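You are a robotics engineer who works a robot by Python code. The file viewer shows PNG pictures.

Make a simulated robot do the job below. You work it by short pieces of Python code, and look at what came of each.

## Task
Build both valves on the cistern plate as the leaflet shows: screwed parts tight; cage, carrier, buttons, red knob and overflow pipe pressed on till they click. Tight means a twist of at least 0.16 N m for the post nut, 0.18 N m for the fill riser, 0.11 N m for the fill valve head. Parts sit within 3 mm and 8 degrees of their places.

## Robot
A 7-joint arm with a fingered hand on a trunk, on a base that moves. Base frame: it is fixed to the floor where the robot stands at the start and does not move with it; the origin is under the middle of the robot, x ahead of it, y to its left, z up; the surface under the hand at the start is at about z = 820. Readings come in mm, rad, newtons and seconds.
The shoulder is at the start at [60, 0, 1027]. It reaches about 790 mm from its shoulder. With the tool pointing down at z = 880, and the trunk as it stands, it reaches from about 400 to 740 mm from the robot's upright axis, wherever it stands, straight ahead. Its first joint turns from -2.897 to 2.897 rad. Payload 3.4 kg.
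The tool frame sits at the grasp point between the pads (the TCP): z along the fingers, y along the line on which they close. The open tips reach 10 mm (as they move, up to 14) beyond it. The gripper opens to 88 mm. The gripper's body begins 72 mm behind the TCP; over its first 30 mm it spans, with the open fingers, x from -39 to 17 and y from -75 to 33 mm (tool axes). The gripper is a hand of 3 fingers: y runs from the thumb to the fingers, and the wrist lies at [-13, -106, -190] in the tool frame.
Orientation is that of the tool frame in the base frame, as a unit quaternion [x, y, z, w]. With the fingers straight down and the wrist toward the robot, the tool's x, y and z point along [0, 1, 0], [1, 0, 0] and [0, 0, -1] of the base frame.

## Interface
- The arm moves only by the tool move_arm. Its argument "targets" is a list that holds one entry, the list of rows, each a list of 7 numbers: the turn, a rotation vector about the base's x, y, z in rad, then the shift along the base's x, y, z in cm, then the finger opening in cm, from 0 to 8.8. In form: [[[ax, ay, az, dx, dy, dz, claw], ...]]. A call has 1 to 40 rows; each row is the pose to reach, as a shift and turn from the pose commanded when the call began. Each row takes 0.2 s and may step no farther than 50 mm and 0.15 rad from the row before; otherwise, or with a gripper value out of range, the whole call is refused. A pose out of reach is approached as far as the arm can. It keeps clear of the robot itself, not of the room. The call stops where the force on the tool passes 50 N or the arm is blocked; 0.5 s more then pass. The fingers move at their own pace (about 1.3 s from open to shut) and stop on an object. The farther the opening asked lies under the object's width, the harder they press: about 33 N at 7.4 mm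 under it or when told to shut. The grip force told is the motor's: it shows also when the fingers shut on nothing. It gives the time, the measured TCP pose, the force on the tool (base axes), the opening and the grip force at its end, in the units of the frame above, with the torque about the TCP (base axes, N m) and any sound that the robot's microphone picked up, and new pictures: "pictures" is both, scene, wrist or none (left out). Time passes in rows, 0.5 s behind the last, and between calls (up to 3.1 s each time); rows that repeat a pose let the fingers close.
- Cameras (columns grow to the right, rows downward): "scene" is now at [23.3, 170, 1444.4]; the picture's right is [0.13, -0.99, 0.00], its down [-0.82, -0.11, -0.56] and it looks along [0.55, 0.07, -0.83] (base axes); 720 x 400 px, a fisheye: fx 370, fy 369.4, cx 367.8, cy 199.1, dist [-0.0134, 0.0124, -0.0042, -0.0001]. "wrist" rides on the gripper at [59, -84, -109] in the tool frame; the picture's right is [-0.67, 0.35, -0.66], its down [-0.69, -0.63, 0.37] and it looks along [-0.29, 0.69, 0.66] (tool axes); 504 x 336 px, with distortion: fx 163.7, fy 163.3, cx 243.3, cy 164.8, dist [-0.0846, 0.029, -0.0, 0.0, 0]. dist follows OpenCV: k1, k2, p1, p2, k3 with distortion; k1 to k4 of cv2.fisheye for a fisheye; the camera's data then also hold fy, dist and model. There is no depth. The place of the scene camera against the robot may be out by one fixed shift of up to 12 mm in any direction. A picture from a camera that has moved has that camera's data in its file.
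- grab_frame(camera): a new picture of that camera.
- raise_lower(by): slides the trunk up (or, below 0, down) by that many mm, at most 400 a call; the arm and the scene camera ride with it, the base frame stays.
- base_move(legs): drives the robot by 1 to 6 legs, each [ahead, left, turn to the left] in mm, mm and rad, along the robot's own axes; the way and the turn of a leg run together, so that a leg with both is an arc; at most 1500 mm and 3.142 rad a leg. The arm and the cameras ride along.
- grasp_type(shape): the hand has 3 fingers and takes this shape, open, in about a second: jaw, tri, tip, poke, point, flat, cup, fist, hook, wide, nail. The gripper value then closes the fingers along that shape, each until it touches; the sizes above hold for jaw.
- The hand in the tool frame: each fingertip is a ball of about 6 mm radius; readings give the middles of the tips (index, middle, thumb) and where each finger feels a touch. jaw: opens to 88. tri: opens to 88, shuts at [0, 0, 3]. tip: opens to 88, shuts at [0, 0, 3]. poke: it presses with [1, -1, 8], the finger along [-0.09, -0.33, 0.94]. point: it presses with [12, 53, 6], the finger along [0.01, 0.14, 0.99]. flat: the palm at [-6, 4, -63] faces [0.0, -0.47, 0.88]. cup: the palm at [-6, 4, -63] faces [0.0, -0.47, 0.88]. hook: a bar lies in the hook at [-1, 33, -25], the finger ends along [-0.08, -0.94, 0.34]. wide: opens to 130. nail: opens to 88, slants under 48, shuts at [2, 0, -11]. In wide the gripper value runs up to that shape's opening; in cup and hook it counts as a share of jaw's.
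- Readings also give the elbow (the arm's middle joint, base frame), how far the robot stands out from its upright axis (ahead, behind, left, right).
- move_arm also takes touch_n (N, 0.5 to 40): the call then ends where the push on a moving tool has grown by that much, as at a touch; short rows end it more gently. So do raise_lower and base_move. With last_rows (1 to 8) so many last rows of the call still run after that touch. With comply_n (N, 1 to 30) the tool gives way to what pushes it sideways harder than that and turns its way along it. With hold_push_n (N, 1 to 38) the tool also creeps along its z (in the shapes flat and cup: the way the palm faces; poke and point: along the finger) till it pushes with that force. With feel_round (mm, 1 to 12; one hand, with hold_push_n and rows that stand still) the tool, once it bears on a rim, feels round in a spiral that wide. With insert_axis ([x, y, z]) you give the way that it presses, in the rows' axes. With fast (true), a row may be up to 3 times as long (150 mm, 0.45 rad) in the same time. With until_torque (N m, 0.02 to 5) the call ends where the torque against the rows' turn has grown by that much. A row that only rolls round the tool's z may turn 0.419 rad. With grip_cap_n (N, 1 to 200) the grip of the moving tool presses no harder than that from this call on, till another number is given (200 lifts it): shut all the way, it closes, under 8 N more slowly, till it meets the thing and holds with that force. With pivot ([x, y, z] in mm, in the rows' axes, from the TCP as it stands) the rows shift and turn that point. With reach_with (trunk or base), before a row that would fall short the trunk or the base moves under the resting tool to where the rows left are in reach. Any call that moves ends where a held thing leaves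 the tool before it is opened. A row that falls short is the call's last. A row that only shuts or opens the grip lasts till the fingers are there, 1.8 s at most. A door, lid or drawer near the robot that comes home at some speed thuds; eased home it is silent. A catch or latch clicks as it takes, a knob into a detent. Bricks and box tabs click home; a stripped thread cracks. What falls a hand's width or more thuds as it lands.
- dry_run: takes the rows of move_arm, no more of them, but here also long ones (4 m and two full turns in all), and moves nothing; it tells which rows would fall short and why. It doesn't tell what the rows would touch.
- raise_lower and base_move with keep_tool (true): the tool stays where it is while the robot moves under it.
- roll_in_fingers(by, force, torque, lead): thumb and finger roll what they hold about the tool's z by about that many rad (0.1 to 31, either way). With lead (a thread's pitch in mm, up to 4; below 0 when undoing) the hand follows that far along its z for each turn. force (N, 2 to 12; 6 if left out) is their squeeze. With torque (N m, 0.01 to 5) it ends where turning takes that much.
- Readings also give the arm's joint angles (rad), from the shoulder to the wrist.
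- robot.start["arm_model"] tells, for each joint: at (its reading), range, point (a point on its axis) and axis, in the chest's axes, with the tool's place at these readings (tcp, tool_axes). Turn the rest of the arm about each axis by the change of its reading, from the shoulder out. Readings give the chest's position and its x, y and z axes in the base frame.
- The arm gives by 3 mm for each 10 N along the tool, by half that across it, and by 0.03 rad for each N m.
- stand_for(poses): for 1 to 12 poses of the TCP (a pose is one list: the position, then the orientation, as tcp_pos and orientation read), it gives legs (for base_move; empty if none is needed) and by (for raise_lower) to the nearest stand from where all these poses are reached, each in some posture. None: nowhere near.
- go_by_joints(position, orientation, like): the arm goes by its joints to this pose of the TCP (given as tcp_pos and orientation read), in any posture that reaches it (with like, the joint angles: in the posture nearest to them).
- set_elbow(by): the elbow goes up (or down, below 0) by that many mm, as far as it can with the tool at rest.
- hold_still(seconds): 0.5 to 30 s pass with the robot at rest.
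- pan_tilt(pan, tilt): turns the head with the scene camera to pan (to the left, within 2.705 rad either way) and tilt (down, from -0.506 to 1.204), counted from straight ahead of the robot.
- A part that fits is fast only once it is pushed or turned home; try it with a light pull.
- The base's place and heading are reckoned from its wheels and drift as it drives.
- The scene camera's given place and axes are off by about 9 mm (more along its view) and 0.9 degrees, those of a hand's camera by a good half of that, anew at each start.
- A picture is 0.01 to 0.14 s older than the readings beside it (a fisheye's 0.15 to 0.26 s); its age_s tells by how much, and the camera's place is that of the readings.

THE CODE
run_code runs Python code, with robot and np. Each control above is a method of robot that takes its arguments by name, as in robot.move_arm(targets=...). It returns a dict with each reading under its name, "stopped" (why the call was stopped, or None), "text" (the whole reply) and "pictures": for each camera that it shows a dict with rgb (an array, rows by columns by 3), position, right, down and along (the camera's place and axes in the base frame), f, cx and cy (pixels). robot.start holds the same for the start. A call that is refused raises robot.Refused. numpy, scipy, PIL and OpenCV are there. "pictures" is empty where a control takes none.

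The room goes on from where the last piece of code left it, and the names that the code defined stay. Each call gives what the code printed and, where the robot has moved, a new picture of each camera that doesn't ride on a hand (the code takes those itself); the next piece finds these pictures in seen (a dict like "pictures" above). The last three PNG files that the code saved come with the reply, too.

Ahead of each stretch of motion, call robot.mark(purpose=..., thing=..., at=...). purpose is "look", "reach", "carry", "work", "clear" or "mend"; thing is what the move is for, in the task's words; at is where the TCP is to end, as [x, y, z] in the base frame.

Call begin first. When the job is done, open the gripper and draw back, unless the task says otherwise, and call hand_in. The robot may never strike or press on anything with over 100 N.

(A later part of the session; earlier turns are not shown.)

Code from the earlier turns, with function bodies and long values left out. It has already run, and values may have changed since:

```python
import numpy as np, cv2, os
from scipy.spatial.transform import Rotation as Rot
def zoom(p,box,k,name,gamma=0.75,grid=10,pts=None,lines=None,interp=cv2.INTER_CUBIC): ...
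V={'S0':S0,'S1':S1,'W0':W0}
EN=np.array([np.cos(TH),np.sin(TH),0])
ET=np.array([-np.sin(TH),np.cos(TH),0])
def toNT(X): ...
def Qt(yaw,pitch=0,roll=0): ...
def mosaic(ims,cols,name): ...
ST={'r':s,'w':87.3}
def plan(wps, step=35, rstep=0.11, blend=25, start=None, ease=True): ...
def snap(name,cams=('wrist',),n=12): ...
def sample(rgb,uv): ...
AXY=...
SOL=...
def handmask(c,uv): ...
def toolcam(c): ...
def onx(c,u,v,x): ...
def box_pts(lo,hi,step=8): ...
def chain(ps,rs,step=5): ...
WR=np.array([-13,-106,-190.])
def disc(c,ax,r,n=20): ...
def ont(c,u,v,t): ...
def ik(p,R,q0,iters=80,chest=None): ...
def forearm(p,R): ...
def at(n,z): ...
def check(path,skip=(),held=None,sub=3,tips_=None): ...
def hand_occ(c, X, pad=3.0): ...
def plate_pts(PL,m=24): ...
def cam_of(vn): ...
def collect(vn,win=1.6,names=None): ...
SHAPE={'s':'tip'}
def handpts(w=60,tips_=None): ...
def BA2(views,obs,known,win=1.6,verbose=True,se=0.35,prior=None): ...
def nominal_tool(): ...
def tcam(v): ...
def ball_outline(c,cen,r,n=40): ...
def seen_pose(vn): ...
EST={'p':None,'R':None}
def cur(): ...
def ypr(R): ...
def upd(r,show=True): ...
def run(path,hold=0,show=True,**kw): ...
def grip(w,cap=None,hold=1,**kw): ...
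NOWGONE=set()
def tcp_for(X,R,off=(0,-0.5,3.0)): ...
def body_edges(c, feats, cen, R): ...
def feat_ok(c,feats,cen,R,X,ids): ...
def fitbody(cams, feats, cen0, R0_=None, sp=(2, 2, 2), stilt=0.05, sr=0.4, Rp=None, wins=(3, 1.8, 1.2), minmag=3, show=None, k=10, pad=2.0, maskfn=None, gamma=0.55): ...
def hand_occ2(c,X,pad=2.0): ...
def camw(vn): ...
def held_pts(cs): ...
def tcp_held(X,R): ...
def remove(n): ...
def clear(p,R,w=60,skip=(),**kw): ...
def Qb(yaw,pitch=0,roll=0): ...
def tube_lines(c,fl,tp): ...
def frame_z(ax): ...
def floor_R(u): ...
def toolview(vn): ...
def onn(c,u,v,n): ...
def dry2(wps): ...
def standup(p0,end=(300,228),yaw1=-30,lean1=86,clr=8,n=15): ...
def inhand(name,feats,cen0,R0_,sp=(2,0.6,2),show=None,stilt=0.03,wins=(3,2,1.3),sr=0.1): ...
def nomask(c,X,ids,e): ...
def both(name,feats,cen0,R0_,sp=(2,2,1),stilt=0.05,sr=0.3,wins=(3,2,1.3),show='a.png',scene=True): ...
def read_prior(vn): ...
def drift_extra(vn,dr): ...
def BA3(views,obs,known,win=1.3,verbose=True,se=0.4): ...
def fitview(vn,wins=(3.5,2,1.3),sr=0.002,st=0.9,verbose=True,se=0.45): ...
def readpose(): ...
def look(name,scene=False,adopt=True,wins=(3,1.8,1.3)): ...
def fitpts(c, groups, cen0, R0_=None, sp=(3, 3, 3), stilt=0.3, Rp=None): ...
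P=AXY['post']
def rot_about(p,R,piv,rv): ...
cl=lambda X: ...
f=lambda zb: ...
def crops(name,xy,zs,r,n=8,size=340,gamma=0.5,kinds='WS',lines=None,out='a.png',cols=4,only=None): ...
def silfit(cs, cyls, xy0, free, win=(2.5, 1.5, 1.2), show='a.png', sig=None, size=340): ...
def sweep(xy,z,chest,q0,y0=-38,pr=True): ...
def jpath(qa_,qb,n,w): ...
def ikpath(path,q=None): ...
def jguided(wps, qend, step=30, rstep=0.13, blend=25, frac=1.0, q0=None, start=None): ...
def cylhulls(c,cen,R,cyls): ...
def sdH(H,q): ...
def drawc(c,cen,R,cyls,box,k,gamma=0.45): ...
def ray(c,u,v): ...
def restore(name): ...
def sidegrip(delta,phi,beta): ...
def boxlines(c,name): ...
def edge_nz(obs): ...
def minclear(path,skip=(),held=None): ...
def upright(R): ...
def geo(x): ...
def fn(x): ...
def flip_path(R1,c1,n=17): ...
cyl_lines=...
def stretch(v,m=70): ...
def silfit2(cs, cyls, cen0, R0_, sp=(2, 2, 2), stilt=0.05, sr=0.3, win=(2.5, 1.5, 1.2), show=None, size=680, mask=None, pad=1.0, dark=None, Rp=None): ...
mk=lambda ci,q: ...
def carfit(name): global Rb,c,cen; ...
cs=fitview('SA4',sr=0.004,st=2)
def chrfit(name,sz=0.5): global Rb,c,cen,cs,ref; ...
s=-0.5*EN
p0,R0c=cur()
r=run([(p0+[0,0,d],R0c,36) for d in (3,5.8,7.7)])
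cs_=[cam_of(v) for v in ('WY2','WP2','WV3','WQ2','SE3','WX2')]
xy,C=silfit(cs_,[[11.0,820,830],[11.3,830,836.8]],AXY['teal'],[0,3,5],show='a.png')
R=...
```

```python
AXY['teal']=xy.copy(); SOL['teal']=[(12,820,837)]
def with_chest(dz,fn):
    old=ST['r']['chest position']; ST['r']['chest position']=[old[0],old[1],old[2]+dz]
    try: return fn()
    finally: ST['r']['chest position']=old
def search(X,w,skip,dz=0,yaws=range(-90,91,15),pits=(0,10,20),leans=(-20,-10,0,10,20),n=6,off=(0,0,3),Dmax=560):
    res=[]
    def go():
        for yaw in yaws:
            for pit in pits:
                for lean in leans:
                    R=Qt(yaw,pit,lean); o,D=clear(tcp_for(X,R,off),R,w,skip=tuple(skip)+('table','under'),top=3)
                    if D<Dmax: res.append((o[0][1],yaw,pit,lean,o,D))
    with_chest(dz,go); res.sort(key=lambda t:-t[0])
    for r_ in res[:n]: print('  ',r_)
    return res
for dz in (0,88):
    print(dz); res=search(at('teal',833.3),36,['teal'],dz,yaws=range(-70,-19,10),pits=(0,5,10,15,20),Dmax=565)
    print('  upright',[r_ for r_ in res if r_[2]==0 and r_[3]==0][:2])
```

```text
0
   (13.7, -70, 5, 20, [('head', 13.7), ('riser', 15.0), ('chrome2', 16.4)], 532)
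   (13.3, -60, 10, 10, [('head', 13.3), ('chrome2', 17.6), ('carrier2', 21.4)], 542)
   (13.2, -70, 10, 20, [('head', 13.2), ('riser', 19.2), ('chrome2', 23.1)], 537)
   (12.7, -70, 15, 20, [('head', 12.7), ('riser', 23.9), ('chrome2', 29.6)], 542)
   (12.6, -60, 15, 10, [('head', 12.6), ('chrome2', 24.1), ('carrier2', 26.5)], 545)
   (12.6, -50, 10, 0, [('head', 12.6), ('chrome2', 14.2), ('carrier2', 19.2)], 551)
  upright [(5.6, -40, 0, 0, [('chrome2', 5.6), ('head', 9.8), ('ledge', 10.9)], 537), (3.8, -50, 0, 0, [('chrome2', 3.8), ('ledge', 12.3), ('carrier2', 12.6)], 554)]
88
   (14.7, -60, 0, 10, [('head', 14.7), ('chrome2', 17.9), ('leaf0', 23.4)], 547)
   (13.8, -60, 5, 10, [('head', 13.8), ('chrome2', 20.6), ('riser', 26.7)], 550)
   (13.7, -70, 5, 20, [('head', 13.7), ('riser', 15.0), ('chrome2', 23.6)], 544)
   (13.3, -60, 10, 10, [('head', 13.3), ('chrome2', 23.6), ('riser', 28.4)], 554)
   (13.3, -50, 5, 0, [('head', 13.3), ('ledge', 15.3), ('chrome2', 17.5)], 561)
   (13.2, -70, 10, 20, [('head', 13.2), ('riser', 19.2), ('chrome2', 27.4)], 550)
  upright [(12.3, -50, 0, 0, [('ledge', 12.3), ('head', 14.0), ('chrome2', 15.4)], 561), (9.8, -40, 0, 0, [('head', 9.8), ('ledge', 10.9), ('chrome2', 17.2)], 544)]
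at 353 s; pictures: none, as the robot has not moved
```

```python
res=search(at('teal',833.3),36,['teal'],88,yaws=range(-75,-44,5),pits=(0,),leans=(5,10,15,20),Dmax=565)
RT=Qt(-62,0,13); pg=tcp_for(at('teal',833.4),RT,(-0.2,-0.6,3))
p0,R0c=cur(); robot.mark(purpose='reach',thing='teal button',at=[float(v) for v in pg])
r=run([(p0,R0c,60)])
r=upd(robot.raise_lower(by=min(86,r['trunk travel left (down, up)'][1]-2))); EST['p'],EST['R']=readpose(); print(r['trunk travel left (down, up)'])
p0,R0c=cur(); pre=pg+[0,0,30]-8*EN
path=plan([(p0+[25,40,-25],Qt(10,0,2),50),(pre+[-25,0,105]-20*EN,Qt(-50,0,10),40),(pre+[0,0,30]-8*EN,RT,38),(pre,RT,38)],step=36,rstep=0.14,blend=25)
ok=check(path); print(dry2(path+[(pg,RT,36)])); print(ikpath(path)[::3].round(1))
```

```text
(16.6, -70, 0, 15, [('leaf0', 16.6), ('head', 16.8), ('riser', 17.5)], 552)
   (14.7, -65, 0, 10, [('leaf0', 14.7), ('ledge', 16.8), ('head', 16.8)], 557)
   (14.7, -60, 0, 10, [('head', 14.7), ('chrome2', 17.9), ('leaf0', 23.4)], 547)
   (14.6, -65, 0, 15, [('head', 14.6), ('riser', 17.9), ('chrome2', 18.2)], 542)
   (14.4, -55, 0, 5, [('head', 14.4), ('chrome2', 17.8), ('ledge', 18.1)], 554)
   (13.9, -60, 0, 5, [('leaf0', 13.9), ('chrome2', 14.9), ('ledge', 15.2)], 563)
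t 355.2 stop: None | tcp [ 432.11542556  258.10187517 1018.3       ] ypr [52.06 -0.27 -0.17] F [-0.6, -0.2, 0.0] T [-0.01, -0.03, 0.01] w 61.6 g 0.0
   > mean force: [0.19, 0.02, -0.82]
   > joints allow a turn about the tool's z of: [0.349, -1.745]
   q [1.14, -0.169, 1.527, 1.941, 0.81, 0.836, -1.15] chest z 1025.9 tips [[0.8, 36.5, 4.0], [-6.7, -3.2, -40.5], [-0.2, -36.8, 1.6]]
   read-est [-0.8  1.1  0.9] [-0.0004 -0.0011  0.0042]
t 356.9 stop: None | tcp [ 432.31542556  258.80187517 1101.5       ] ypr [52.06 -0.27 -0.17] F [0.2, -0.8, -0.8] T [0.03, -0.01, 0.0] w 61.4 g 0.1
   q [1.143, -0.164, 1.534, 1.943, 0.808, 0.831, -1.148] chest z 1112.2 tips [[0.8, 36.5, 4.0], [-6.7, -2.4, -39.2], [-0.2, -36.8, 1.6]]
[-586.0, 4.0]
rows 18 D 377 532 [('riser', (14.0, 17)), ('head', (19.1, 17)), ('teal', (23.5, 17)), ('ledge', (28.4, 17)), ('chrome2', (30.1, 8))] | every row is in reach
every row is in reach
[[ 1.2 -0.3  1.5  2.   0.9  0.8 -1.1]
 [ 1.2 -0.7  1.5  1.9  1.2  0.9 -0.8]
 [ 1.4 -1.5  1.1  1.9  1.8  1.4 -0.4]
 [ 1.4 -1.5  1.2  1.7  1.6  1.2  0.2]
 [ 1.5 -1.5  1.3  1.5  1.4  1.3  0.8]
 [ 1.7 -1.5  1.4  1.3  1.4  1.2  1.2]]
at 357 s; pictures: scene
```

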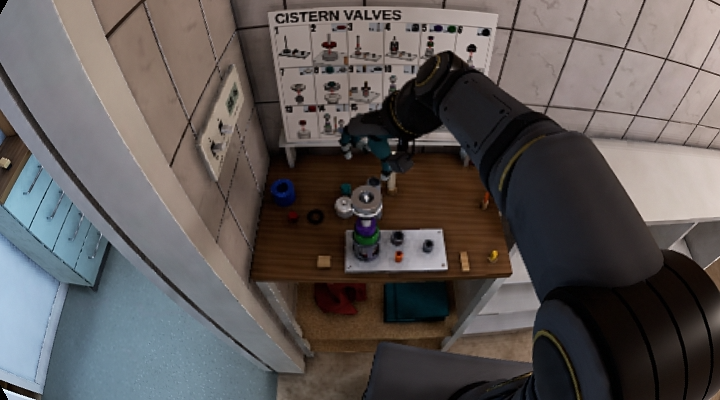

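```python
def armclear():
    p,R=readpose(); w=p+R.apply(WR); e=np.array(ST['r']['elbow']); X=chain([w,e],[38,55],step=15); out={}
    for n,cs_ in SOL.items():
        if n in NOWGONE: continue
        dd=np.linalg.norm(X[:,:2]-AXY[n],axis=1)
        out[n]=min((np.hypot(np.maximum(dd-r_,0),np.maximum(X[:,2]-z1,0))-X[:,3]).min() for r_,z0,z1 in cs_)
    return e,[(n,round(v,1)) for n,v in sorted(out.items(),key=lambda kv:kv[1])[:2]]
r=run(path); print(armclear()); look('J4',scene=True); c=camw('WJ4')
F_teal=[('rim',0,11.6,'far'),('side',-14,-2,11.9)]
cen,Rb=fitbody([c],F_teal,at('teal',836.8),sp=(2,2,0.3),stilt=0.005,sr=0.4,show='a.png')
zoom(c,(0,0,504,336),2.5,'b.png',grid=50,gamma=0.6)
```

```text
t 361.1 stop: None | tcp [575.11542556 337.30187517 866.2       ] ypr [-62.24  -0.04  13.08] F [0.2, 0.1, 0.0] T [0.03, -0.01, -0.04] w 37.7 g 0.1
   > joints allow a turn about the tool's z of: [0.349, -1.047]
   q [1.831, -1.415, 2.047, 1.047, 0.499, 0.927, 1.632] chest z 1108.9 tips [[0.2, 25.1, 2.6], [-6.3, -3.7, -40.2], [-0.2, -26.5, 3.4]]
   read-est [ 0.1 -1.2 -0.2] [ 0.0004 -0.0016 -0.0042]
(array([ 196.5,  243.5, 1132.9]), [('chrome2', np.float64(45.4)), ('carrier2', np.float64(51.9))])
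  WJ4 n 83 5 mad 0.37 rot [-0.001   0.0009  0.0033] tr [ 1.9  0.9 -0.1] [0.31 0.23 0.33]
  seen [575.9 337.8 865.7] [-62.    -0.04  12.92] seen-est [ 0.91 -0.65 -0.64] [-0.0014  0.0006 -0.    ] seen-read [ 0.8  0.5 -0.5]
  fit n [23] mad 0.2 cen [582.77 339.41 836.79] [0.26 0.34 0.3 ] tilt deg(x,y) [0.1 0.1] [0.3 0.3] dr [-0.73 -1.42]
at 361 s; pictures: scene, a.png, b.png
```

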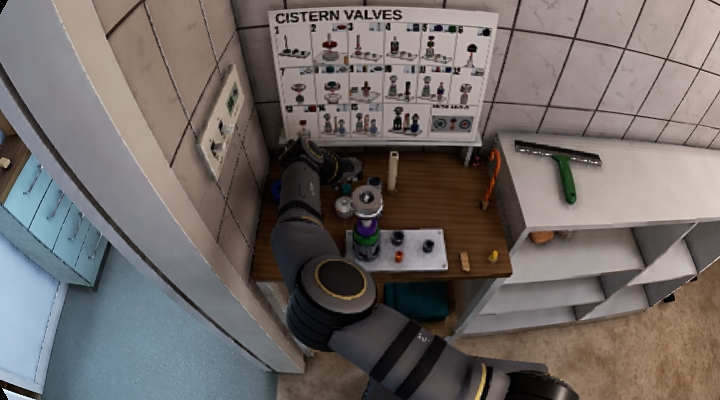

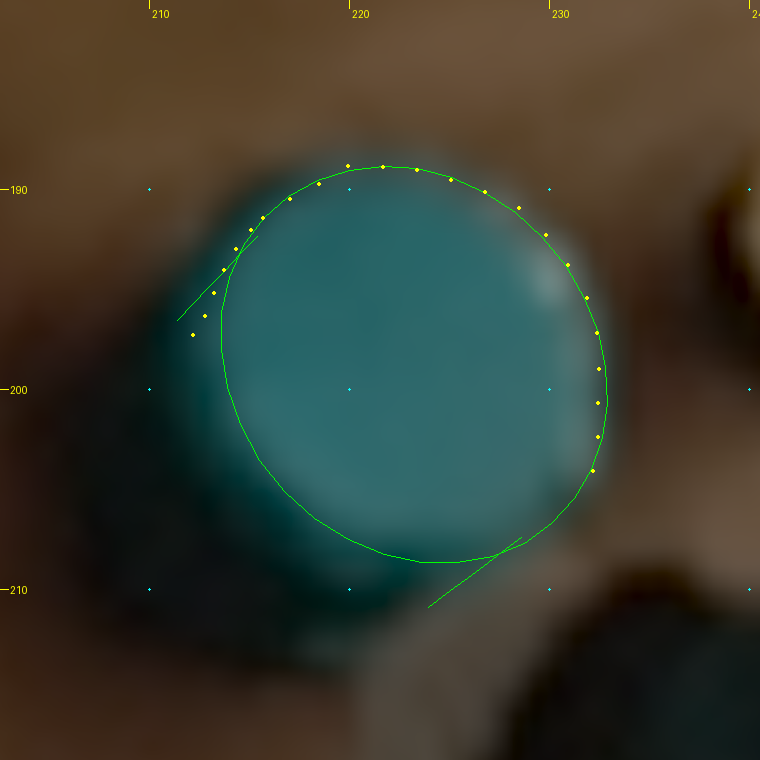

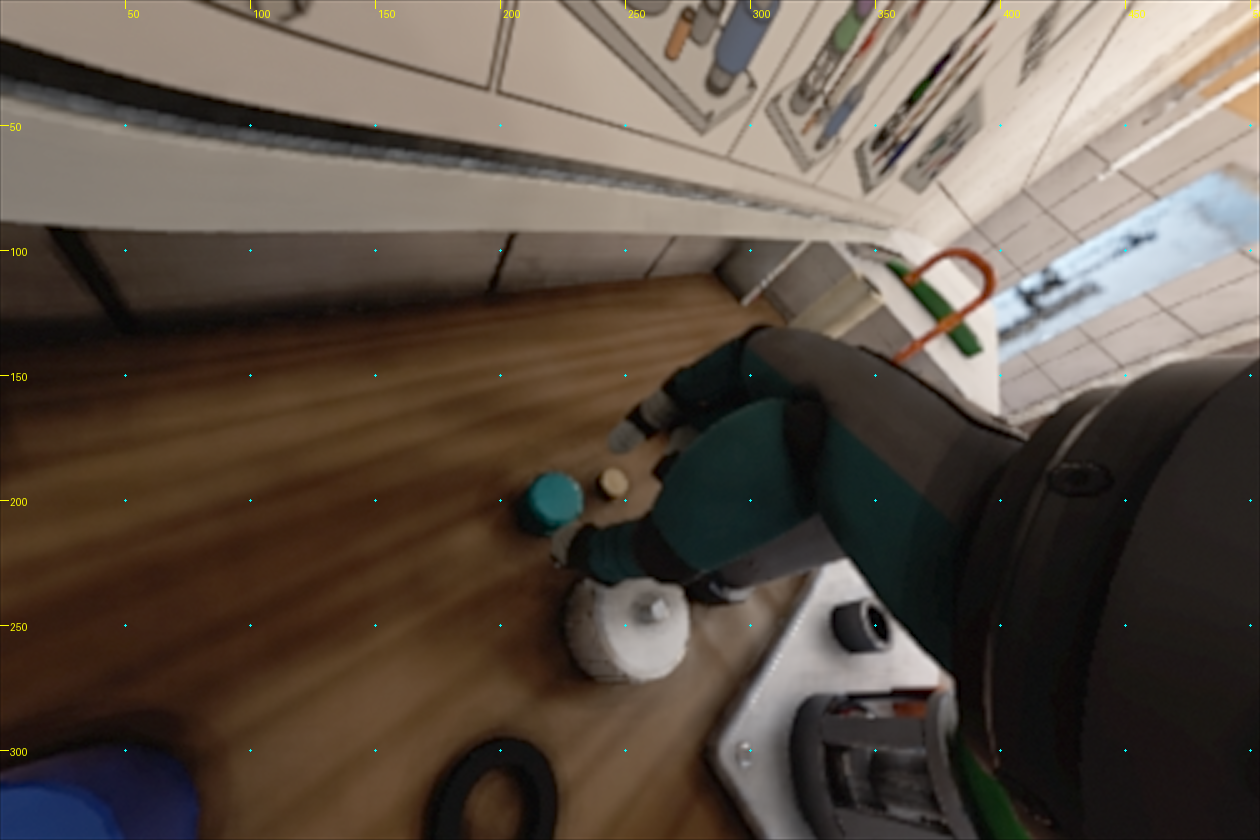

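```python
AXY['teal']=cen[:2]+[0.1,0.1]; F_teal=[('rim',0,11.0,'all')]
pg=tcp_for(at('teal',833.2),RT,(-0.2,-0.6,3))
path=plan([(pg+[0,0,12]-1*EN,RT,36),(pg,RT,35)],step=13,blend=6); ok=check(path,skip=('teal',))
r=run(path); print(armclear()); look('K4'); c=camw('WK4')
cen,Rb=fitbody([c],F_teal,at('teal',836.8),sp=(2,2,0.3),stilt=0.005,sr=0.4,show='a.png'); p,R=cur(); print(R.inv().apply(cen-p),'pinch point',R.inv().apply(cen-[0,0,3.6]-p))
```

```text
rows 4 D 532 540 [('table', (6.7, 3)), ('head', (13.5, 3)), ('riser', (15.5, 0)), ('chrome2', (16.8, 3)), ('carrier2', (25.4, 3))] | every row is in reach
t 362.3 stop: None | tcp [582.81542556 338.90187517 838.5       ] ypr [-62.23   0.07  13.12] F [-0.7, 0.4, -0.4] T [-0.01, 0.01, -0.03] w 35.6 g 0.0
   > joints allow a turn about the tool's z of: [0.175, -1.047]
   q [1.904, -1.475, 2.124, 0.942, 0.429, 0.909, 1.71] chest z 1114.1 tips [[-0.1, 23.7, 2.9], [-6.3, -3.7, -40.2], [-0.4, -24.5, 2.6]]
   read-est [-0.1  0.2  2.3] [ 0.0023 -0.0009 -0.004 ]
(array([ 213.3,  237.8, 1124.9]), [('chrome2', np.float64(30.2)), ('carrier2', np.float64(35.2))])
  WK4 n 64 5 mad 0.29 rot [0.0035 0.001  0.0004] tr [ 1.2 -0.2 -0.2] [0.29 0.19 0.28]
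  seen [583. 339. 838.] [-62.12   0.27  13.13] seen-est [0.09 0.24 1.79] [ 0.005   0.0014 -0.002 ] seen-read [ 0.2  0.1 -0.5]
  fit n [22] mad 0.25 cen [582.5  340.98 836.8 ] [0.25 0.28 0.3 ] tilt deg(x,y) [ 0.1 -0. ] [0.3 0.3] dr [0.67]
[ 0.64439171 -1.82543744  1.35042389] pinch point [-0.17311847 -1.80867715  4.85633265]
at 362 s; pictures: scene, a.png
```

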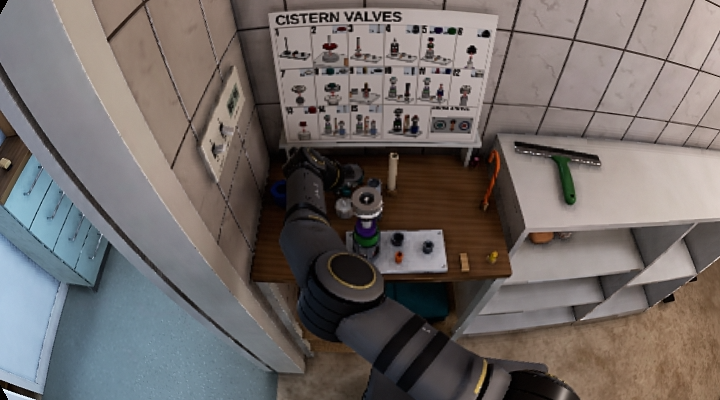

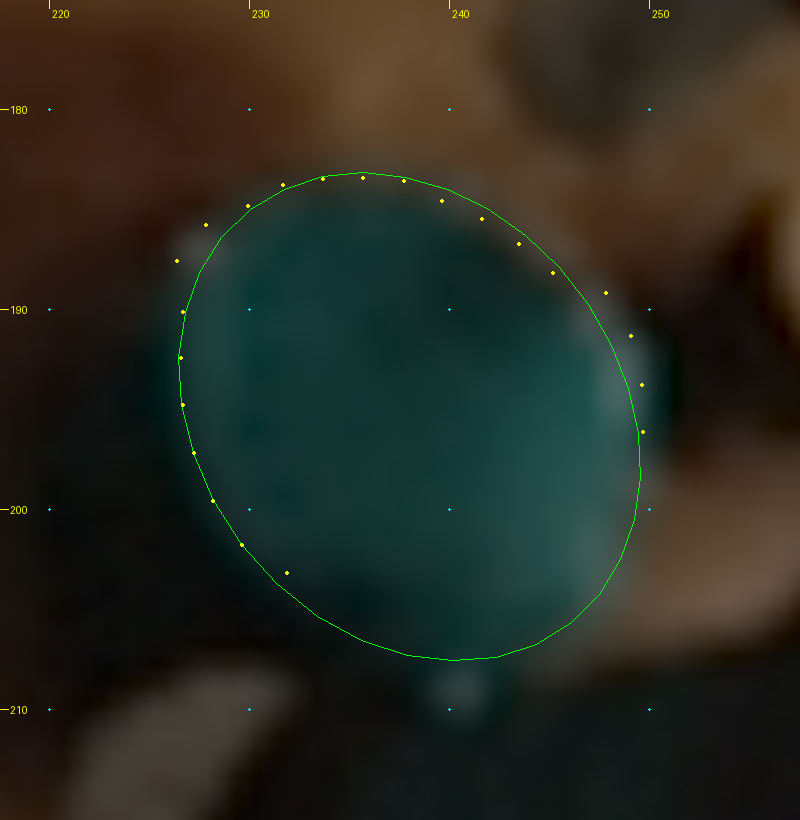

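```python
p0,R0c=cur(); p1=p0+[0,0,-2.2]+R0c.apply([0,-0.8,0])
r=run([(p1,R0c,35)]); look('L4'); c=camw('WL4')
cen,Rb=fitbody([c],[('rim',0,11.6,'all')],at('teal',836.8),sp=(2,2,0.3),stilt=0.005,sr=0.4,show='a.png'); p,R=cur(); print(R.inv().apply(cen-p),'pinch point',R.inv().apply(cen-[0,0,3.8]-p))
```

```text
t 363.0 stop: None | tcp [583.31542556 339.20187517 835.7       ] ypr [-62.24  -0.04  13.08] F [-0.6, 0.7, 0.5] T [0.0, 0.01, 0.0] w 35.6 g 0.0
   > joints allow a turn about the tool's z of: [0.175, -1.047]
   q [1.911, -1.478, 2.135, 0.932, 0.415, 0.908, 1.723] chest z 1114.2 tips [[-0.1, 23.7, 2.9], [-6.3, -3.7, -40.2], [-0.4, -24.5, 2.6]]
   read-est [ 0.8 -0.4 -0.1] [-0.0046 -0.0029 -0.0021]
  WL4 n 62 5 mad 0.24 rot [0.0051 0.0014 0.0002] tr [ 1.1 -0.7 -0.7] [0.29 0.19 0.29]
  seen [583.  339.5 834.9] [-62.15   0.32  13.18] seen-est [ 0.54 -0.13 -0.89] [ 0.0012 -0.0001 -0.0005] seen-read [-0.3  0.3 -0.8]
  fit n [22] mad 0.36 cen [582.21 341.03 836.78] [0.29 0.26 0.3 ] tilt deg(x,y) [ 0.2 -0. ] [0.3 0.3] dr [0.14]
[ 0.8316547  -1.72339934 -1.75608883] pinch point [-0.03458975 -1.70248382  1.94380078]
at 363 s; pictures: scene, a.png
```

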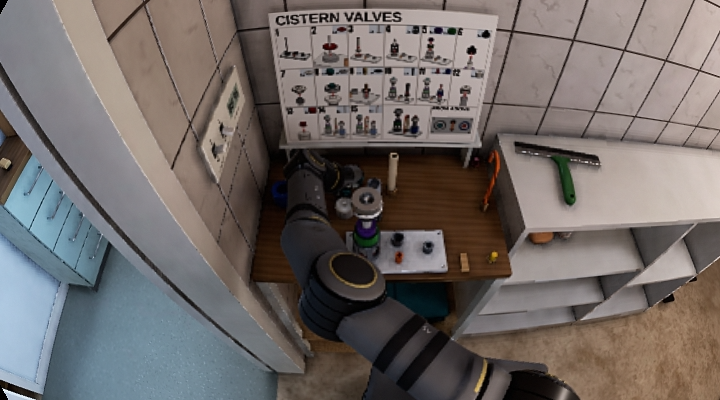

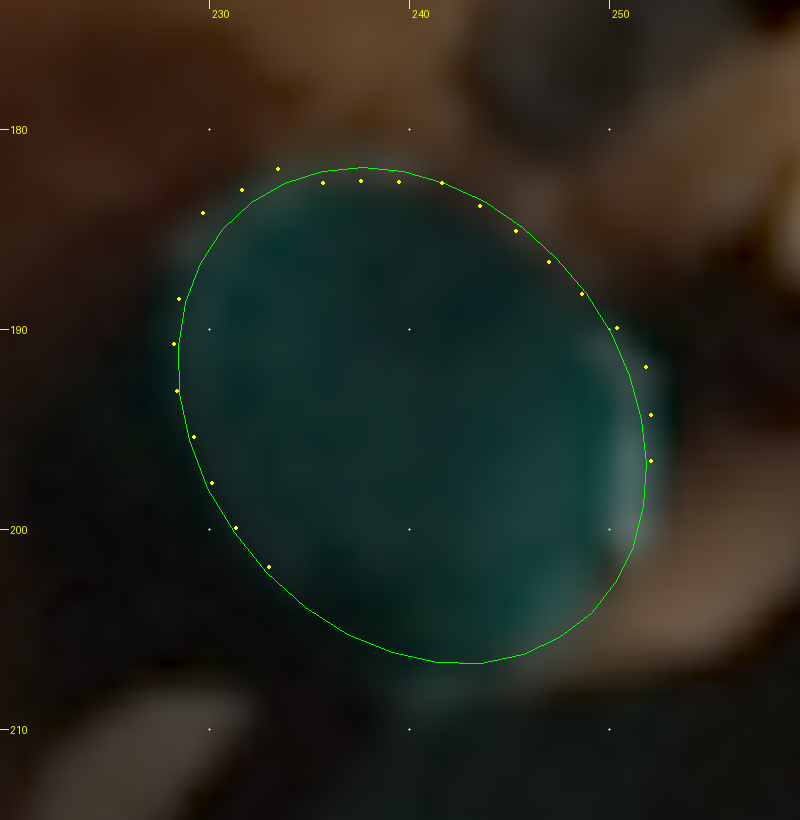

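```python
p0,R0c=cur(); remove('teal'); HELD={'p':R0c.inv().apply(cen-p0),'R':R0c.inv()}
r=grip(12,cap=2.5,hold=0); snap('M4')
robot.mark(purpose='carry',thing='teal button',at=[432.,257.,1025.])
r=run([(p0+[0,0,d]-0.15*d*EN,R0c,12) for d in (3,9,16)]); snap('N4')
mosaic([zoom(stretch(V[k],110),(212,168,266,222),13,None,gamma=0.6) for k in ('WM4','WN4')],2,'a.png')
```

```text
t 364.2 stop: None | tcp [583.21542556 339.50187517 835.8       ] ypr [-62.23   0.07  13.12] F [0.9, 0.1, -0.3] T [-0.01, 0.05, -0.03] w 18.2 g 2.0
   > mean force: [0.0, -0.07, 0.06]
   > touch: [[-0.1, 12.4, 3.8], -, [-0.4, -12.3, 2.3]]
   > joints allow a turn about the tool's z of: [0.175, -1.047]
   q [1.911, -1.478, 2.136, 0.932, 0.414, 0.908, 1.723] chest z 1114.2 tips [[0.1, 16.6, 4.0], [-8.5, -3.5, -42.9], [0.3, -17.5, 3.0]]
   read-est [0.2 0.  0.9] [-0.0039 -0.0021 -0.0014]
t 365.5 stop: None | tcp [579.91542556 339.60187517 850.4       ] ypr [-62.23   0.07  13.12] F [0.3, -0.2, -0.2] T [0.01, -0.02, -0.03] w 17.8 g 2.3
   > touch: [[0.4, 11.7, 4.9], -, [0.5, -11.4, 2.2]]
   > joints allow a turn about the tool's z of: [0.349, -1.047]
   q [1.887, -1.438, 2.128, 0.979, 0.414, 0.909, 1.7] chest z 1114.2 tips [[0.1, 16.6, 4.0], [-8.5, -3.5, -42.9], [0.3, -17.5, 3.0]]
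   read-est [-0.8  0.7 -0.5] [-0.0039 -0.0021 -0.0014]
at 365 s; pictures: scene, a.png
```

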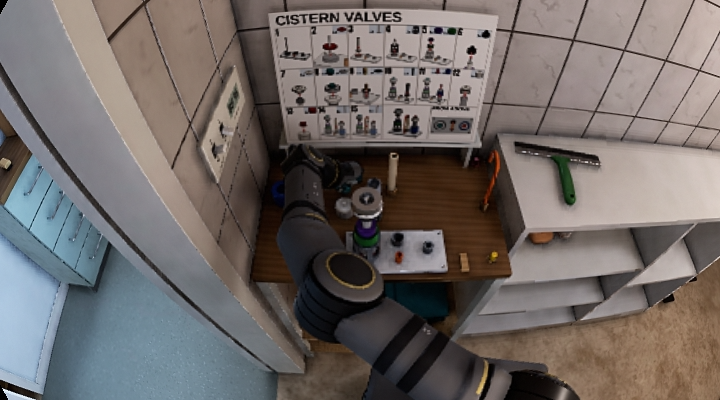

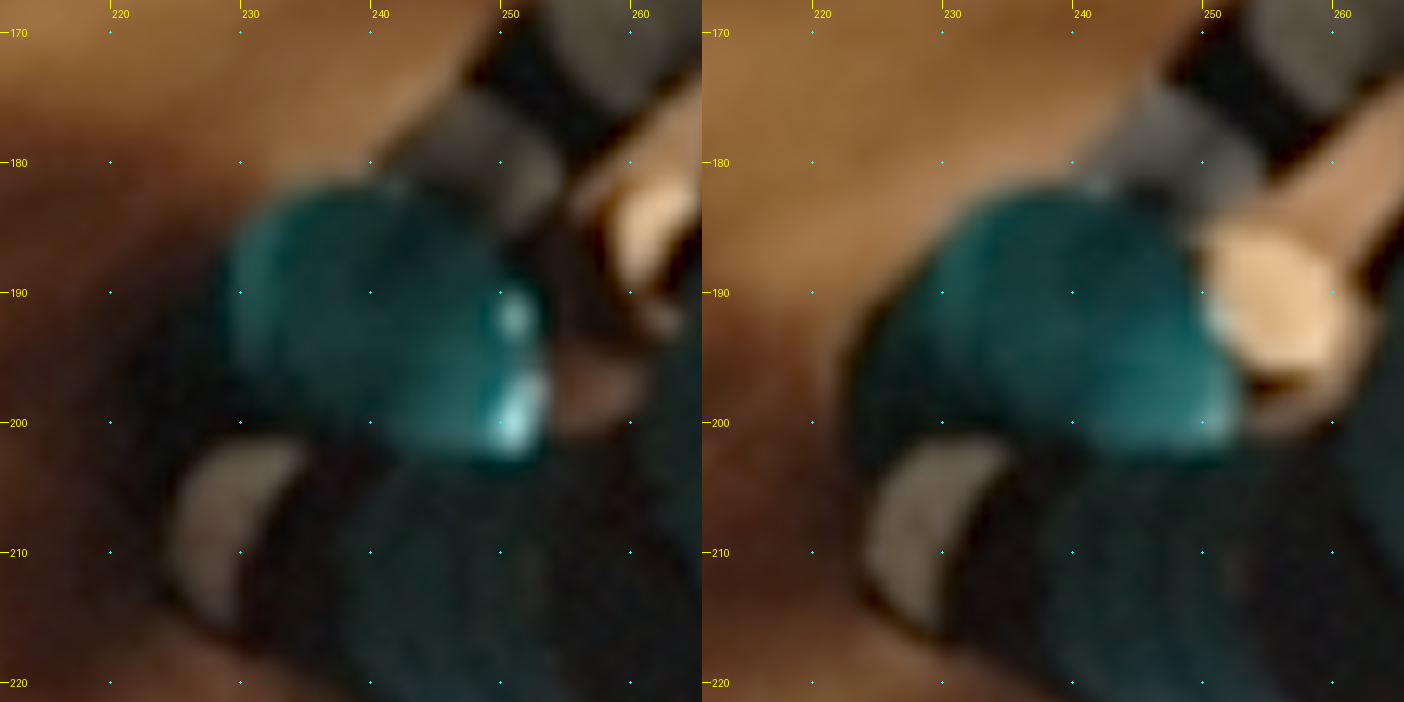

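```python
HT=16.6; HELD['p']=HELD['p']+[0,0.8,0]; hp=held_pts([(11.8,-HT,0)]); TEAL=[(11.7,-HT,0)]
p0,R0c=cur(); RS=upright(Qt(-38,0,13)); pa=tcp_held([*P,1022.5+HT],RS)
path=plan([(p0+[0,0,40]-14*EN,R0c,12),(p0+[0,0,120]-45*EN+4*ET,Qt(-55,0,13),12),(pa+32*EN+8*ET+[0,0,12],Qt(-42,0,13),12),(pa+[0,0,7],RS,12),(pa,RS,12)],step=26,rstep=0.12,blend=16)
ok=check(path,held=hp,skip=('post','nut2')); print(minclear(path[:-3],held=hp), dry2(path+[(pa+[0,0,-14],RS,12)]))
def tealfit(name,sz=0.5):
    global c,cs,cen,Rb,ref
    look(name,scene=True); c=camw('W'+name); p,R=cur()
    cen,Rb=silfit2([c],TEAL,p+R.apply(HELD['p']),R*HELD['R'],sp=(1.5,1.5,sz),stilt=0.03,sr=0.3,mask=lambda ci,q:(q[:,1]<200)&~((q[:,0]>241)&(q[:,1]<187)),show='a.png')
    bot=cen-Rb.apply([0,0,HT]); print('  top',toNT(cen-[*P,0]).round(2),'bottom',toNT(bot-[*P,0]).round(2),'in tool',R.inv().apply(cen-p).round(2),(R.inv()*Rb).apply([0,0,1]).round(3))
    zoom(c,(190,160,275,245),11,'b.png',gamma=0.6,lines=cyl_lines(c,np.r_[P,1005.4],Rot.identity(),[(27.8,-6.7,0),(26,12.7,12.8),(12.8,12.7,12.8)]))
if ok[0]>3 and ok[1]:
    r=run(path); tealfit('O4')
```

```text
rows 13 D 344 535 [('chrome2', (4.2, 12)), ('carrier2', (8.7, 12)), ('riser', (13.0, 1)), ('head', (15.4, 1)), ('table', (19.5, 0))] | every row is in reach
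(9.8, 'chrome2') every row is in reach
t 369.1 stop: None | tcp [ 432.41542556  255.40187517 1038.7       ] ypr [-38.01  -0.22  13.45] F [0.1, 0.1, 0.3] T [-0.01, 0.03, 0.0] w 17.5 g 2.8
   > touch: [[0.1, 11.9, 4.1], -, [-1.2, -12.0, 3.6]]
   > joints allow a turn about the tool's z of: [0.0, -0.698]
   q [0.946, -0.454, 1.641, 2.108, -0.159, 0.571, 1.436] chest z 1112.3 tips [[0.1, 16.6, 4.0], [-7.6, -2.7, -44.2], [-1.0, -17.5, 3.6]]
   read-est [-0.3 -0.5  1.5] [ 0.0004 -0.0105 -0.0002]
  WO4 n 171 9 mad 0.2 rot [-0.0007 -0.0006  0.0007] tr [-0.1  1.  -0.3] [0.48 0.48 0.32]
  seen [ 432.8  256.  1037.7] [-37.99  -0.29  13.39] seen-est [0.01 0.05 0.5 ] [-0.0012 -0.0112  0.0001] seen-read [ 0.3  0.6 -1. ]
  n [31] cen [ 431.99  256.59 1039.55] axis [-0.022  0.006  1.   ] dr -0.47 sd [0.43 0.36 0.49 0.03 0.02 0.19] mad 0.13
  top [  -0.13   -0.08 1039.55] bottom [   0.2    -0.26 1022.95] in tool [ 0.64 -0.94 -1.75] [ 0.228 -0.017 -0.974]
at 369 s; pictures: scene, a.png, b.png
```

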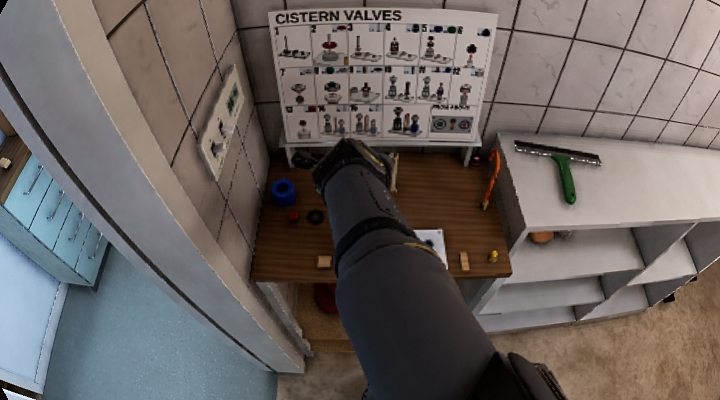

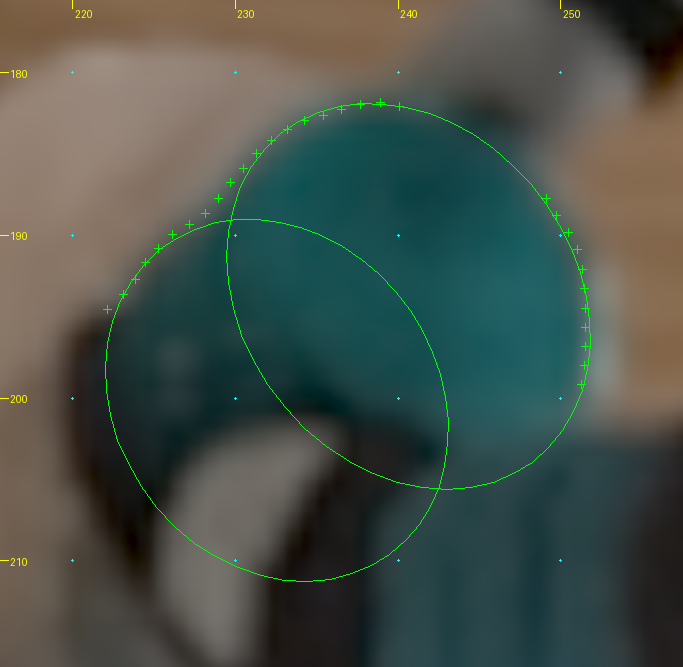

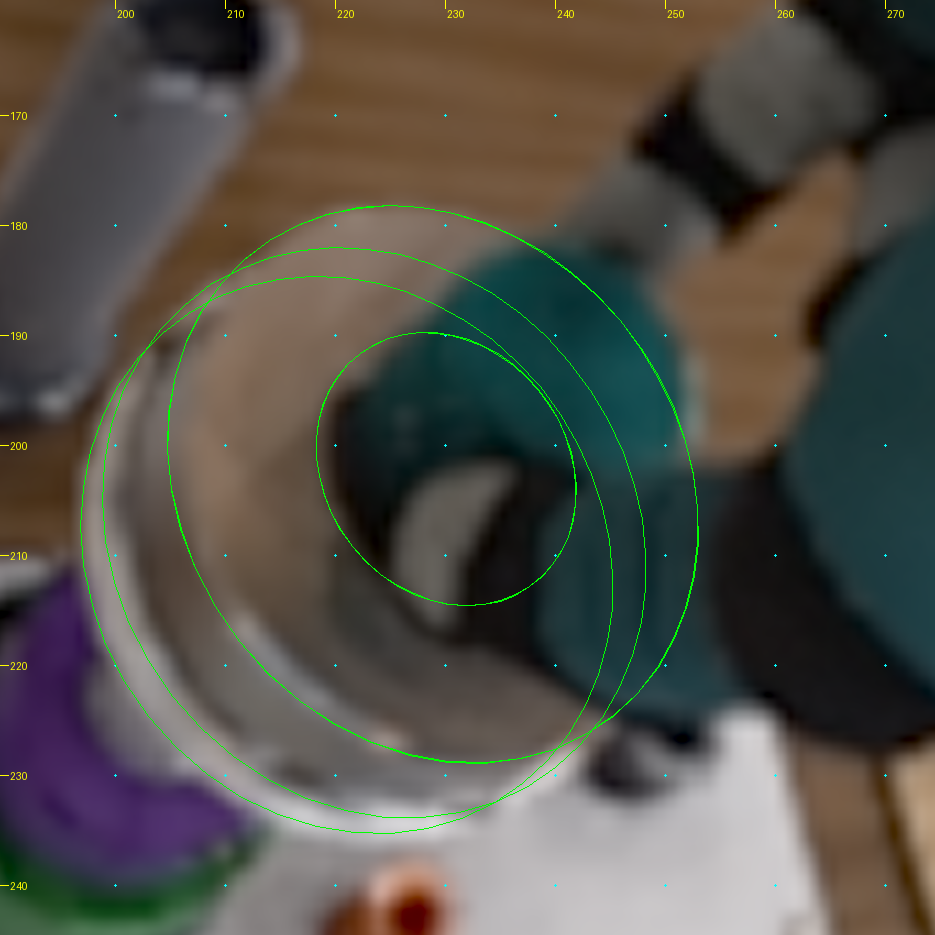

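```python
import inspect
print(cur()); print(ST); print(HELD); print(SHAPE)
```

```text
(array([ 432.76497726,  255.98972635, 1037.69802071]), Rotation.from_matrix(array([[ 0.41456856,  0.90412228,  0.10342052],
                            [ 0.88006974, -0.42724324,  0.20722082],
                            [ 0.23153868,  0.00511003, -0.97281228]])))
{'r': {'stopped': None, 'text': "clock: 369.1\ntcp_pos: [431.4, 254.7, 1038.7]\norientation: [0.839, 0.531, 0.1, -0.061]\nft_force: [0.1, 0.1, 0.3]\nwrist_torque: [-0.01, 0.03, 0.0]\nwidth: 17.5\ngrasp_force: 2.8\nshape: tip\nfingertips: [[0.1, 16.6, 4.0], [-7.6, -2.7, -44.2], [-1.0, -17.5, 3.6]]\ntouch: [[0.1, 11.9, 4.1], -, [-1.2, -12.0, 3.6]]\njoint angles: [0.946, -0.454, 1.641, 2.108, -0.159, 0.571, 1.436]\nelbow: [60.7, 114.6, 1346.3]\njoints allow a turn about the tool's z of: [0.0, -0.698]\ntrunk travel left (down, up): [-586.0, 4.0]\nrobot x, y, heading: [40.8, 1.8, -0.004]\nstands out: [427.0, 265.0, 344.0, 263.0]\nchest position: [37.8, 4.0, 1112.3]\nchest axes: [[1.0, -0.0044, 0.0007], [0.0044, 1.0, -0.0011], [-0.0006, 0.0011, 1.0]]\nhead pan, tilt: [0.199, 0.922]", 'clock': 369.1, 'tcp_pos': [431.4, 254.7, 1038.7], 'orientation': [0.839, 0.531, 0.1, -0.061], 'ft_force': [0.1, 0.1, 0.3], 'wrist_torque': [-0.01, 0.03, 0.0], 'width': 17.5, 'grasp_force': 2.8, 'shape': 'tip', 'fingertips': [[0.1, 16.6, 4.0], [-7.6, -2.7, -44.2], [-1.0, -17.5, 3.6]], 'touch': [[0.1, 11.9, 4.1], None, [-1.2, -12.0, 3.6]], 'joint angles': [0.946, -0.454, 1.641, 2.108, -0.159, 0.571, 1.436], 'elbow': [60.7, 114.6, 1346.3], "joints allow a turn about the tool's z of": [0.0, -0.698], 'trunk travel left (down, up)': [-586.0, 4.0], 'robot x, y, heading': [40.8, 1.8, -0.004], 'stands out': [427.0, 265.0, 344.0, 263.0], 'chest position': [37.8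, 4.0, 1112.3], 'chest axes': [[1.0, -0.0044, 0.0007], [0.0044, 1.0, -0.0011], [-0.0006, 0.0011, 1.0]], 'head pan, tilt': [0.199, 0.922], 'pictures': {}}, 'w': 12.0}
{'p': array([ 0.8316547 , -0.92339934, -1.75608883]), 'R': Rotation.from_matrix(array([[ 0.74059385,  0.63210396,  0.22795906],
                            [ 0.65016664, -0.75977171, -0.00550408],
                            [ 0.16971769,  0.15228767, -0.97365516]]))}
{'s': 'tip'}
at 369 s; pictures: none, as the robot has not moved
```

```python
import os,glob
print(sorted(glob.glob('*.png')))
print(list(V.keys()))
c=camw('WO4'); zoom(c,(0,0,504,336),2,'a.png'); cs=cam_of('SO4'); zoom(cs,(0,0,720,400),2,'b.png')
```

```text
['a.png', 'b.png', 'c.png', 'h2.png', 's.png', 's2.png', 'w.png']
['S0', 'S1', 'W0', 'WA', 'SA', 'WB', 'SB', 'WC', 'SC', 'WD', 'SD', 'WE', 'WF', 'SF', 'WG', 'WH', 'WI', 'WJ', 'SJ', 'WK', 'SK', 'WL', 'SL', 'SM', 'WN', 'SN', 'WO', 'WP', 'WQ', 'WR', 'WS', 'WT', 'WU', 'SU', 'SU2', 'WV', 'WW', 'WX', 'WY', 'SY', 'WZ', 'WA2', 'WB2', 'WC2', 'WD2', 'WE2', 'WF2', 'WG2', 'WH2', 'SH2', 'WI2', 'SI2', 'WJ2', 'SJ2', 'WK2', 'SK2', 'WL2', 'SL2', 'WM2', 'WN2', 'SN2', 'WO2', 'WP2', 'SP2', 'WQ2', 'WR2', 'SR2', 'WS2', 'SS2', 'WT2', 'ST2', 'WU2', 'WV2', 'SV2', 'WW2', 'SW2', 'WX2', 'SX2', 'WY2', 'SY2', 'WZ2', 'WA3', 'SA3', 'WB3', 'SB3', 'WC3', 'SC3', 'WD3', 'WE3', 'SE3', 'WF3', 'SF3', 'WG3', 'SG3', 'WH3', 'WI3', 'WJ3', 'WK3', 'SK3', 'WL3', 'WM3', 'WN3', 'SN3', 'WO3', 'SO3', 'WP3', 'WQ3', 'WR3', 'SR3', 'WS3', 'SS3', 'WT3', 'ST3', 'WU3', 'SU3', 'WV3', 'SV3', 'WW3', 'WX3', 'WY3', 'SY3', 'WZ3', 'SZ3', 'WA4', 'SA4', 'WB4', 'SB4', 'WC4', 'SC4', 'WD4', 'SD4', 'WE4', 'SE4', 'WF4', 'WG4', 'WH4', 'SH4', 'WI4', 'SI4', 'WJ4', 'SJ4', 'WK4', 'WL4', 'WM4', 'WN4', 'WO4', 'SO4']
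at 369 s; pictures: a.png, b.png
```

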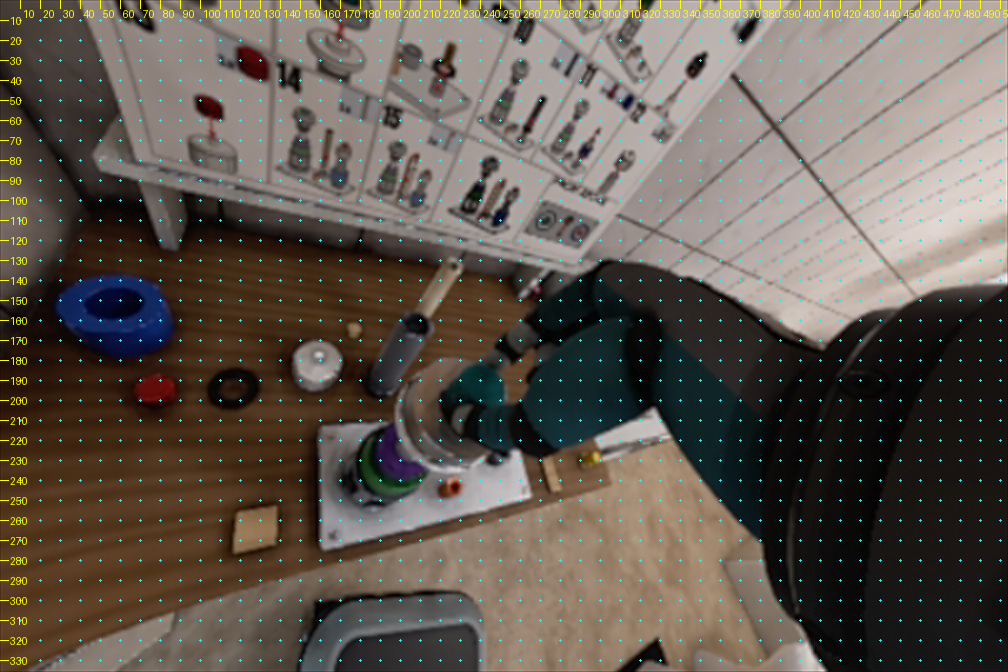

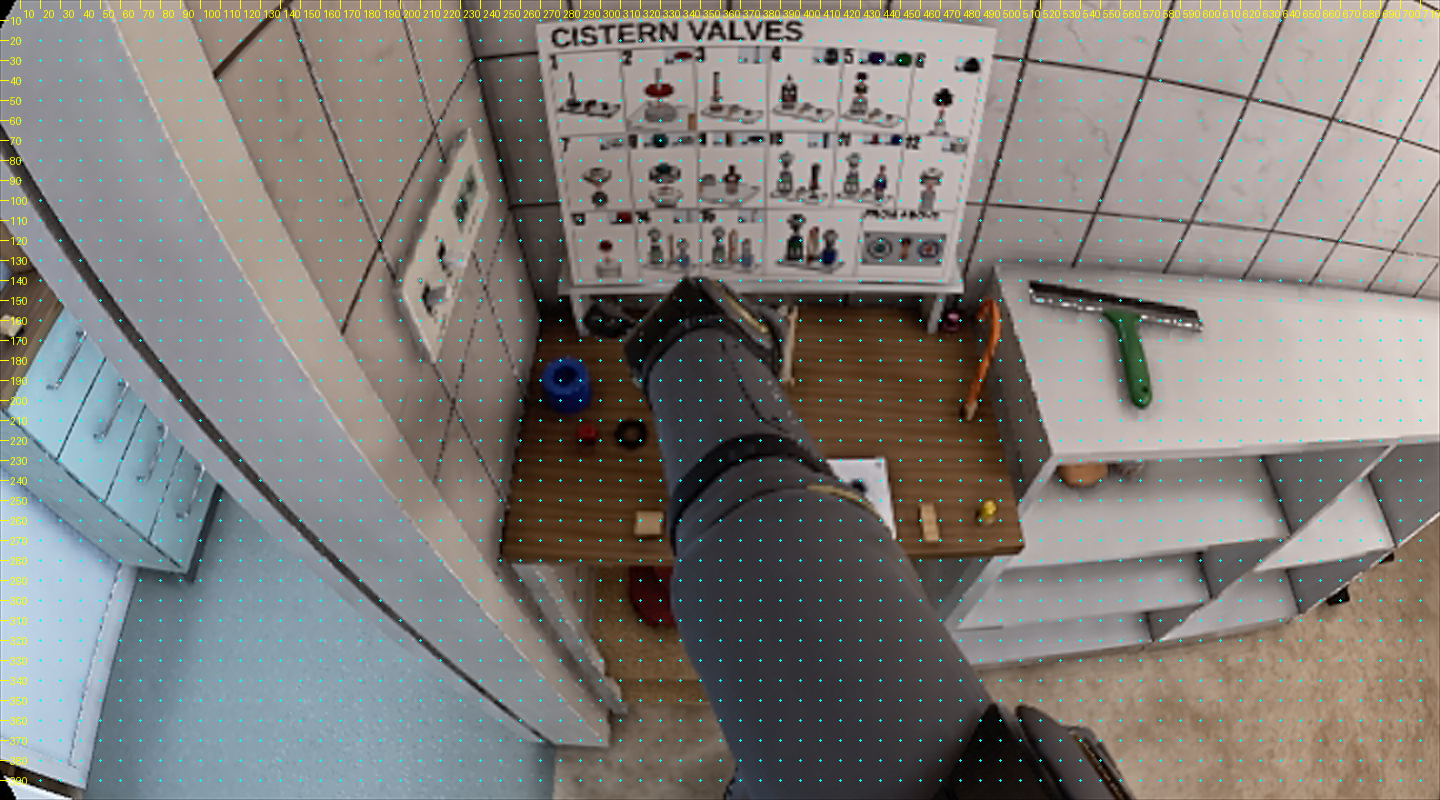

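```python
p,R=cur()
d=-(EN*0.2+ET*(-0.3)); d=np.r_[d[:2],0]
robot.mark(purpose='carry',thing='teal button',at=list(p+d+[0,0,-13]))
path=[(p+d*min(1,(i+1)/2)+[0,0,-z],R,12) for i,z in enumerate([2,4,5.5,7,8.5,10,11.5,13])]
r=run(path,touch_n=2.2)
print(r['text'])
```

```text
t 370.5 stop: stopped in row 5: the force on the tool changed by as much as was asked; the commanded pose now lies on the row's line, as far along as the tool got | tcp [ 430.61542556  257.20187517 1034.6       ] ypr [-38.01  -0.22  13.45] F [-0.5, -1.1, 0.0] T [-0.02, 0.0, 0.04] w 17.8 g 2.4
   > touch: [[0.8, 12.2, 3.8], -, [0.0, -11.9, 3.1]]
   > joints allow a turn about the tool's z of: [0.0, -0.698]
   > stopped in row 5: the force on the tool changed by as much as was asked; the commanded pose now lies on the row's line, as far along as the tool got
   q [0.956, -0.457, 1.656, 2.114, -0.161, 0.562, 1.445] chest z 1112.2 tips [[0.1, 16.6, 4.0], [-7.6, -2.7, -44.2], [-0.4, -17.3, 3.6]]
clock: 370.5
tcp_pos: [429.6, 256.5, 1034.6]
orientation: [0.839, 0.531, 0.1, -0.061]
ft_force: [-0.5, -1.1, 0.0]
wrist_torque: [-0.02, 0.0, 0.04]
width: 17.8
grasp_force: 2.4
shape: tip
fingertips: [[0.1, 16.6, 4.0], [-7.6, -2.7, -44.2], [-0.4, -17.3, 3.6]]
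touch: [[0.8, 12.2, 3.8], -, [0.0, -11.9, 3.1]]
joint angles: [0.956, -0.457, 1.656, 2.114, -0.161, 0.562, 1.445]
elbow: [60.9, 119.1, 1340.1]
joints allow a turn about the tool's z of: [0.0, -0.698]
trunk travel left (down, up): [-585.0, 5.0]
robot x, y, heading: [40.8, 1.8, -0.004]
stands out: [426.0, 265.0, 345.0, 263.0]
chest position: [37.7, 4.0, 1112.2]
chest axes: [[1.0, -0.0044, 0.0007], [0.0044, 1.0, -0.001], [-0.0007, 0.0011, 1.0]]
head pan, tilt: [0.199, 0.922]
stopped in row 5: the force on the tool changed by as much as was asked; the commanded pose now lies on the row's line, as far along as the tool got
at 370 s; pictures: scene
```

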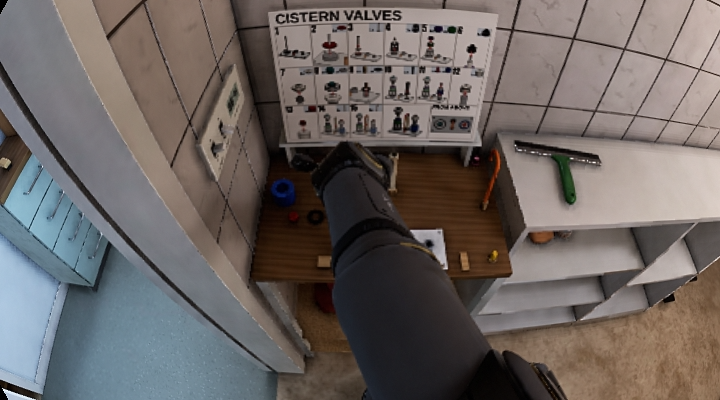

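```python
tealfit('P4')
```

```text
WP4 n 169 9 mad 0.21 rot [-0.0016 -0.0021  0.0004] tr [ 1.  -0.1 -0.6] [0.47 0.48 0.33]
  seen [ 431.9  256.9 1034.1] [-38.02  -0.35  13.34] seen-est [ 1.32 -0.25 -0.52] [-0.0028 -0.0012 -0.0002] seen-read [ 1.3 -0.3 -0.5]
  n [36] cen [ 431.47  258.13 1036.01] axis [0.004 0.016 1.   ] dr -0.15 sd [0.4  0.35 0.48 0.03 0.02 0.15] mad 0.17
  top [  -0.3     1.53 1036.01] bottom [  -0.42    1.28 1019.41] in tool [ 1.29 -0.92 -1.68] [ 0.246  0.002 -0.969]
at 370 s; pictures: a.png, b.png
```

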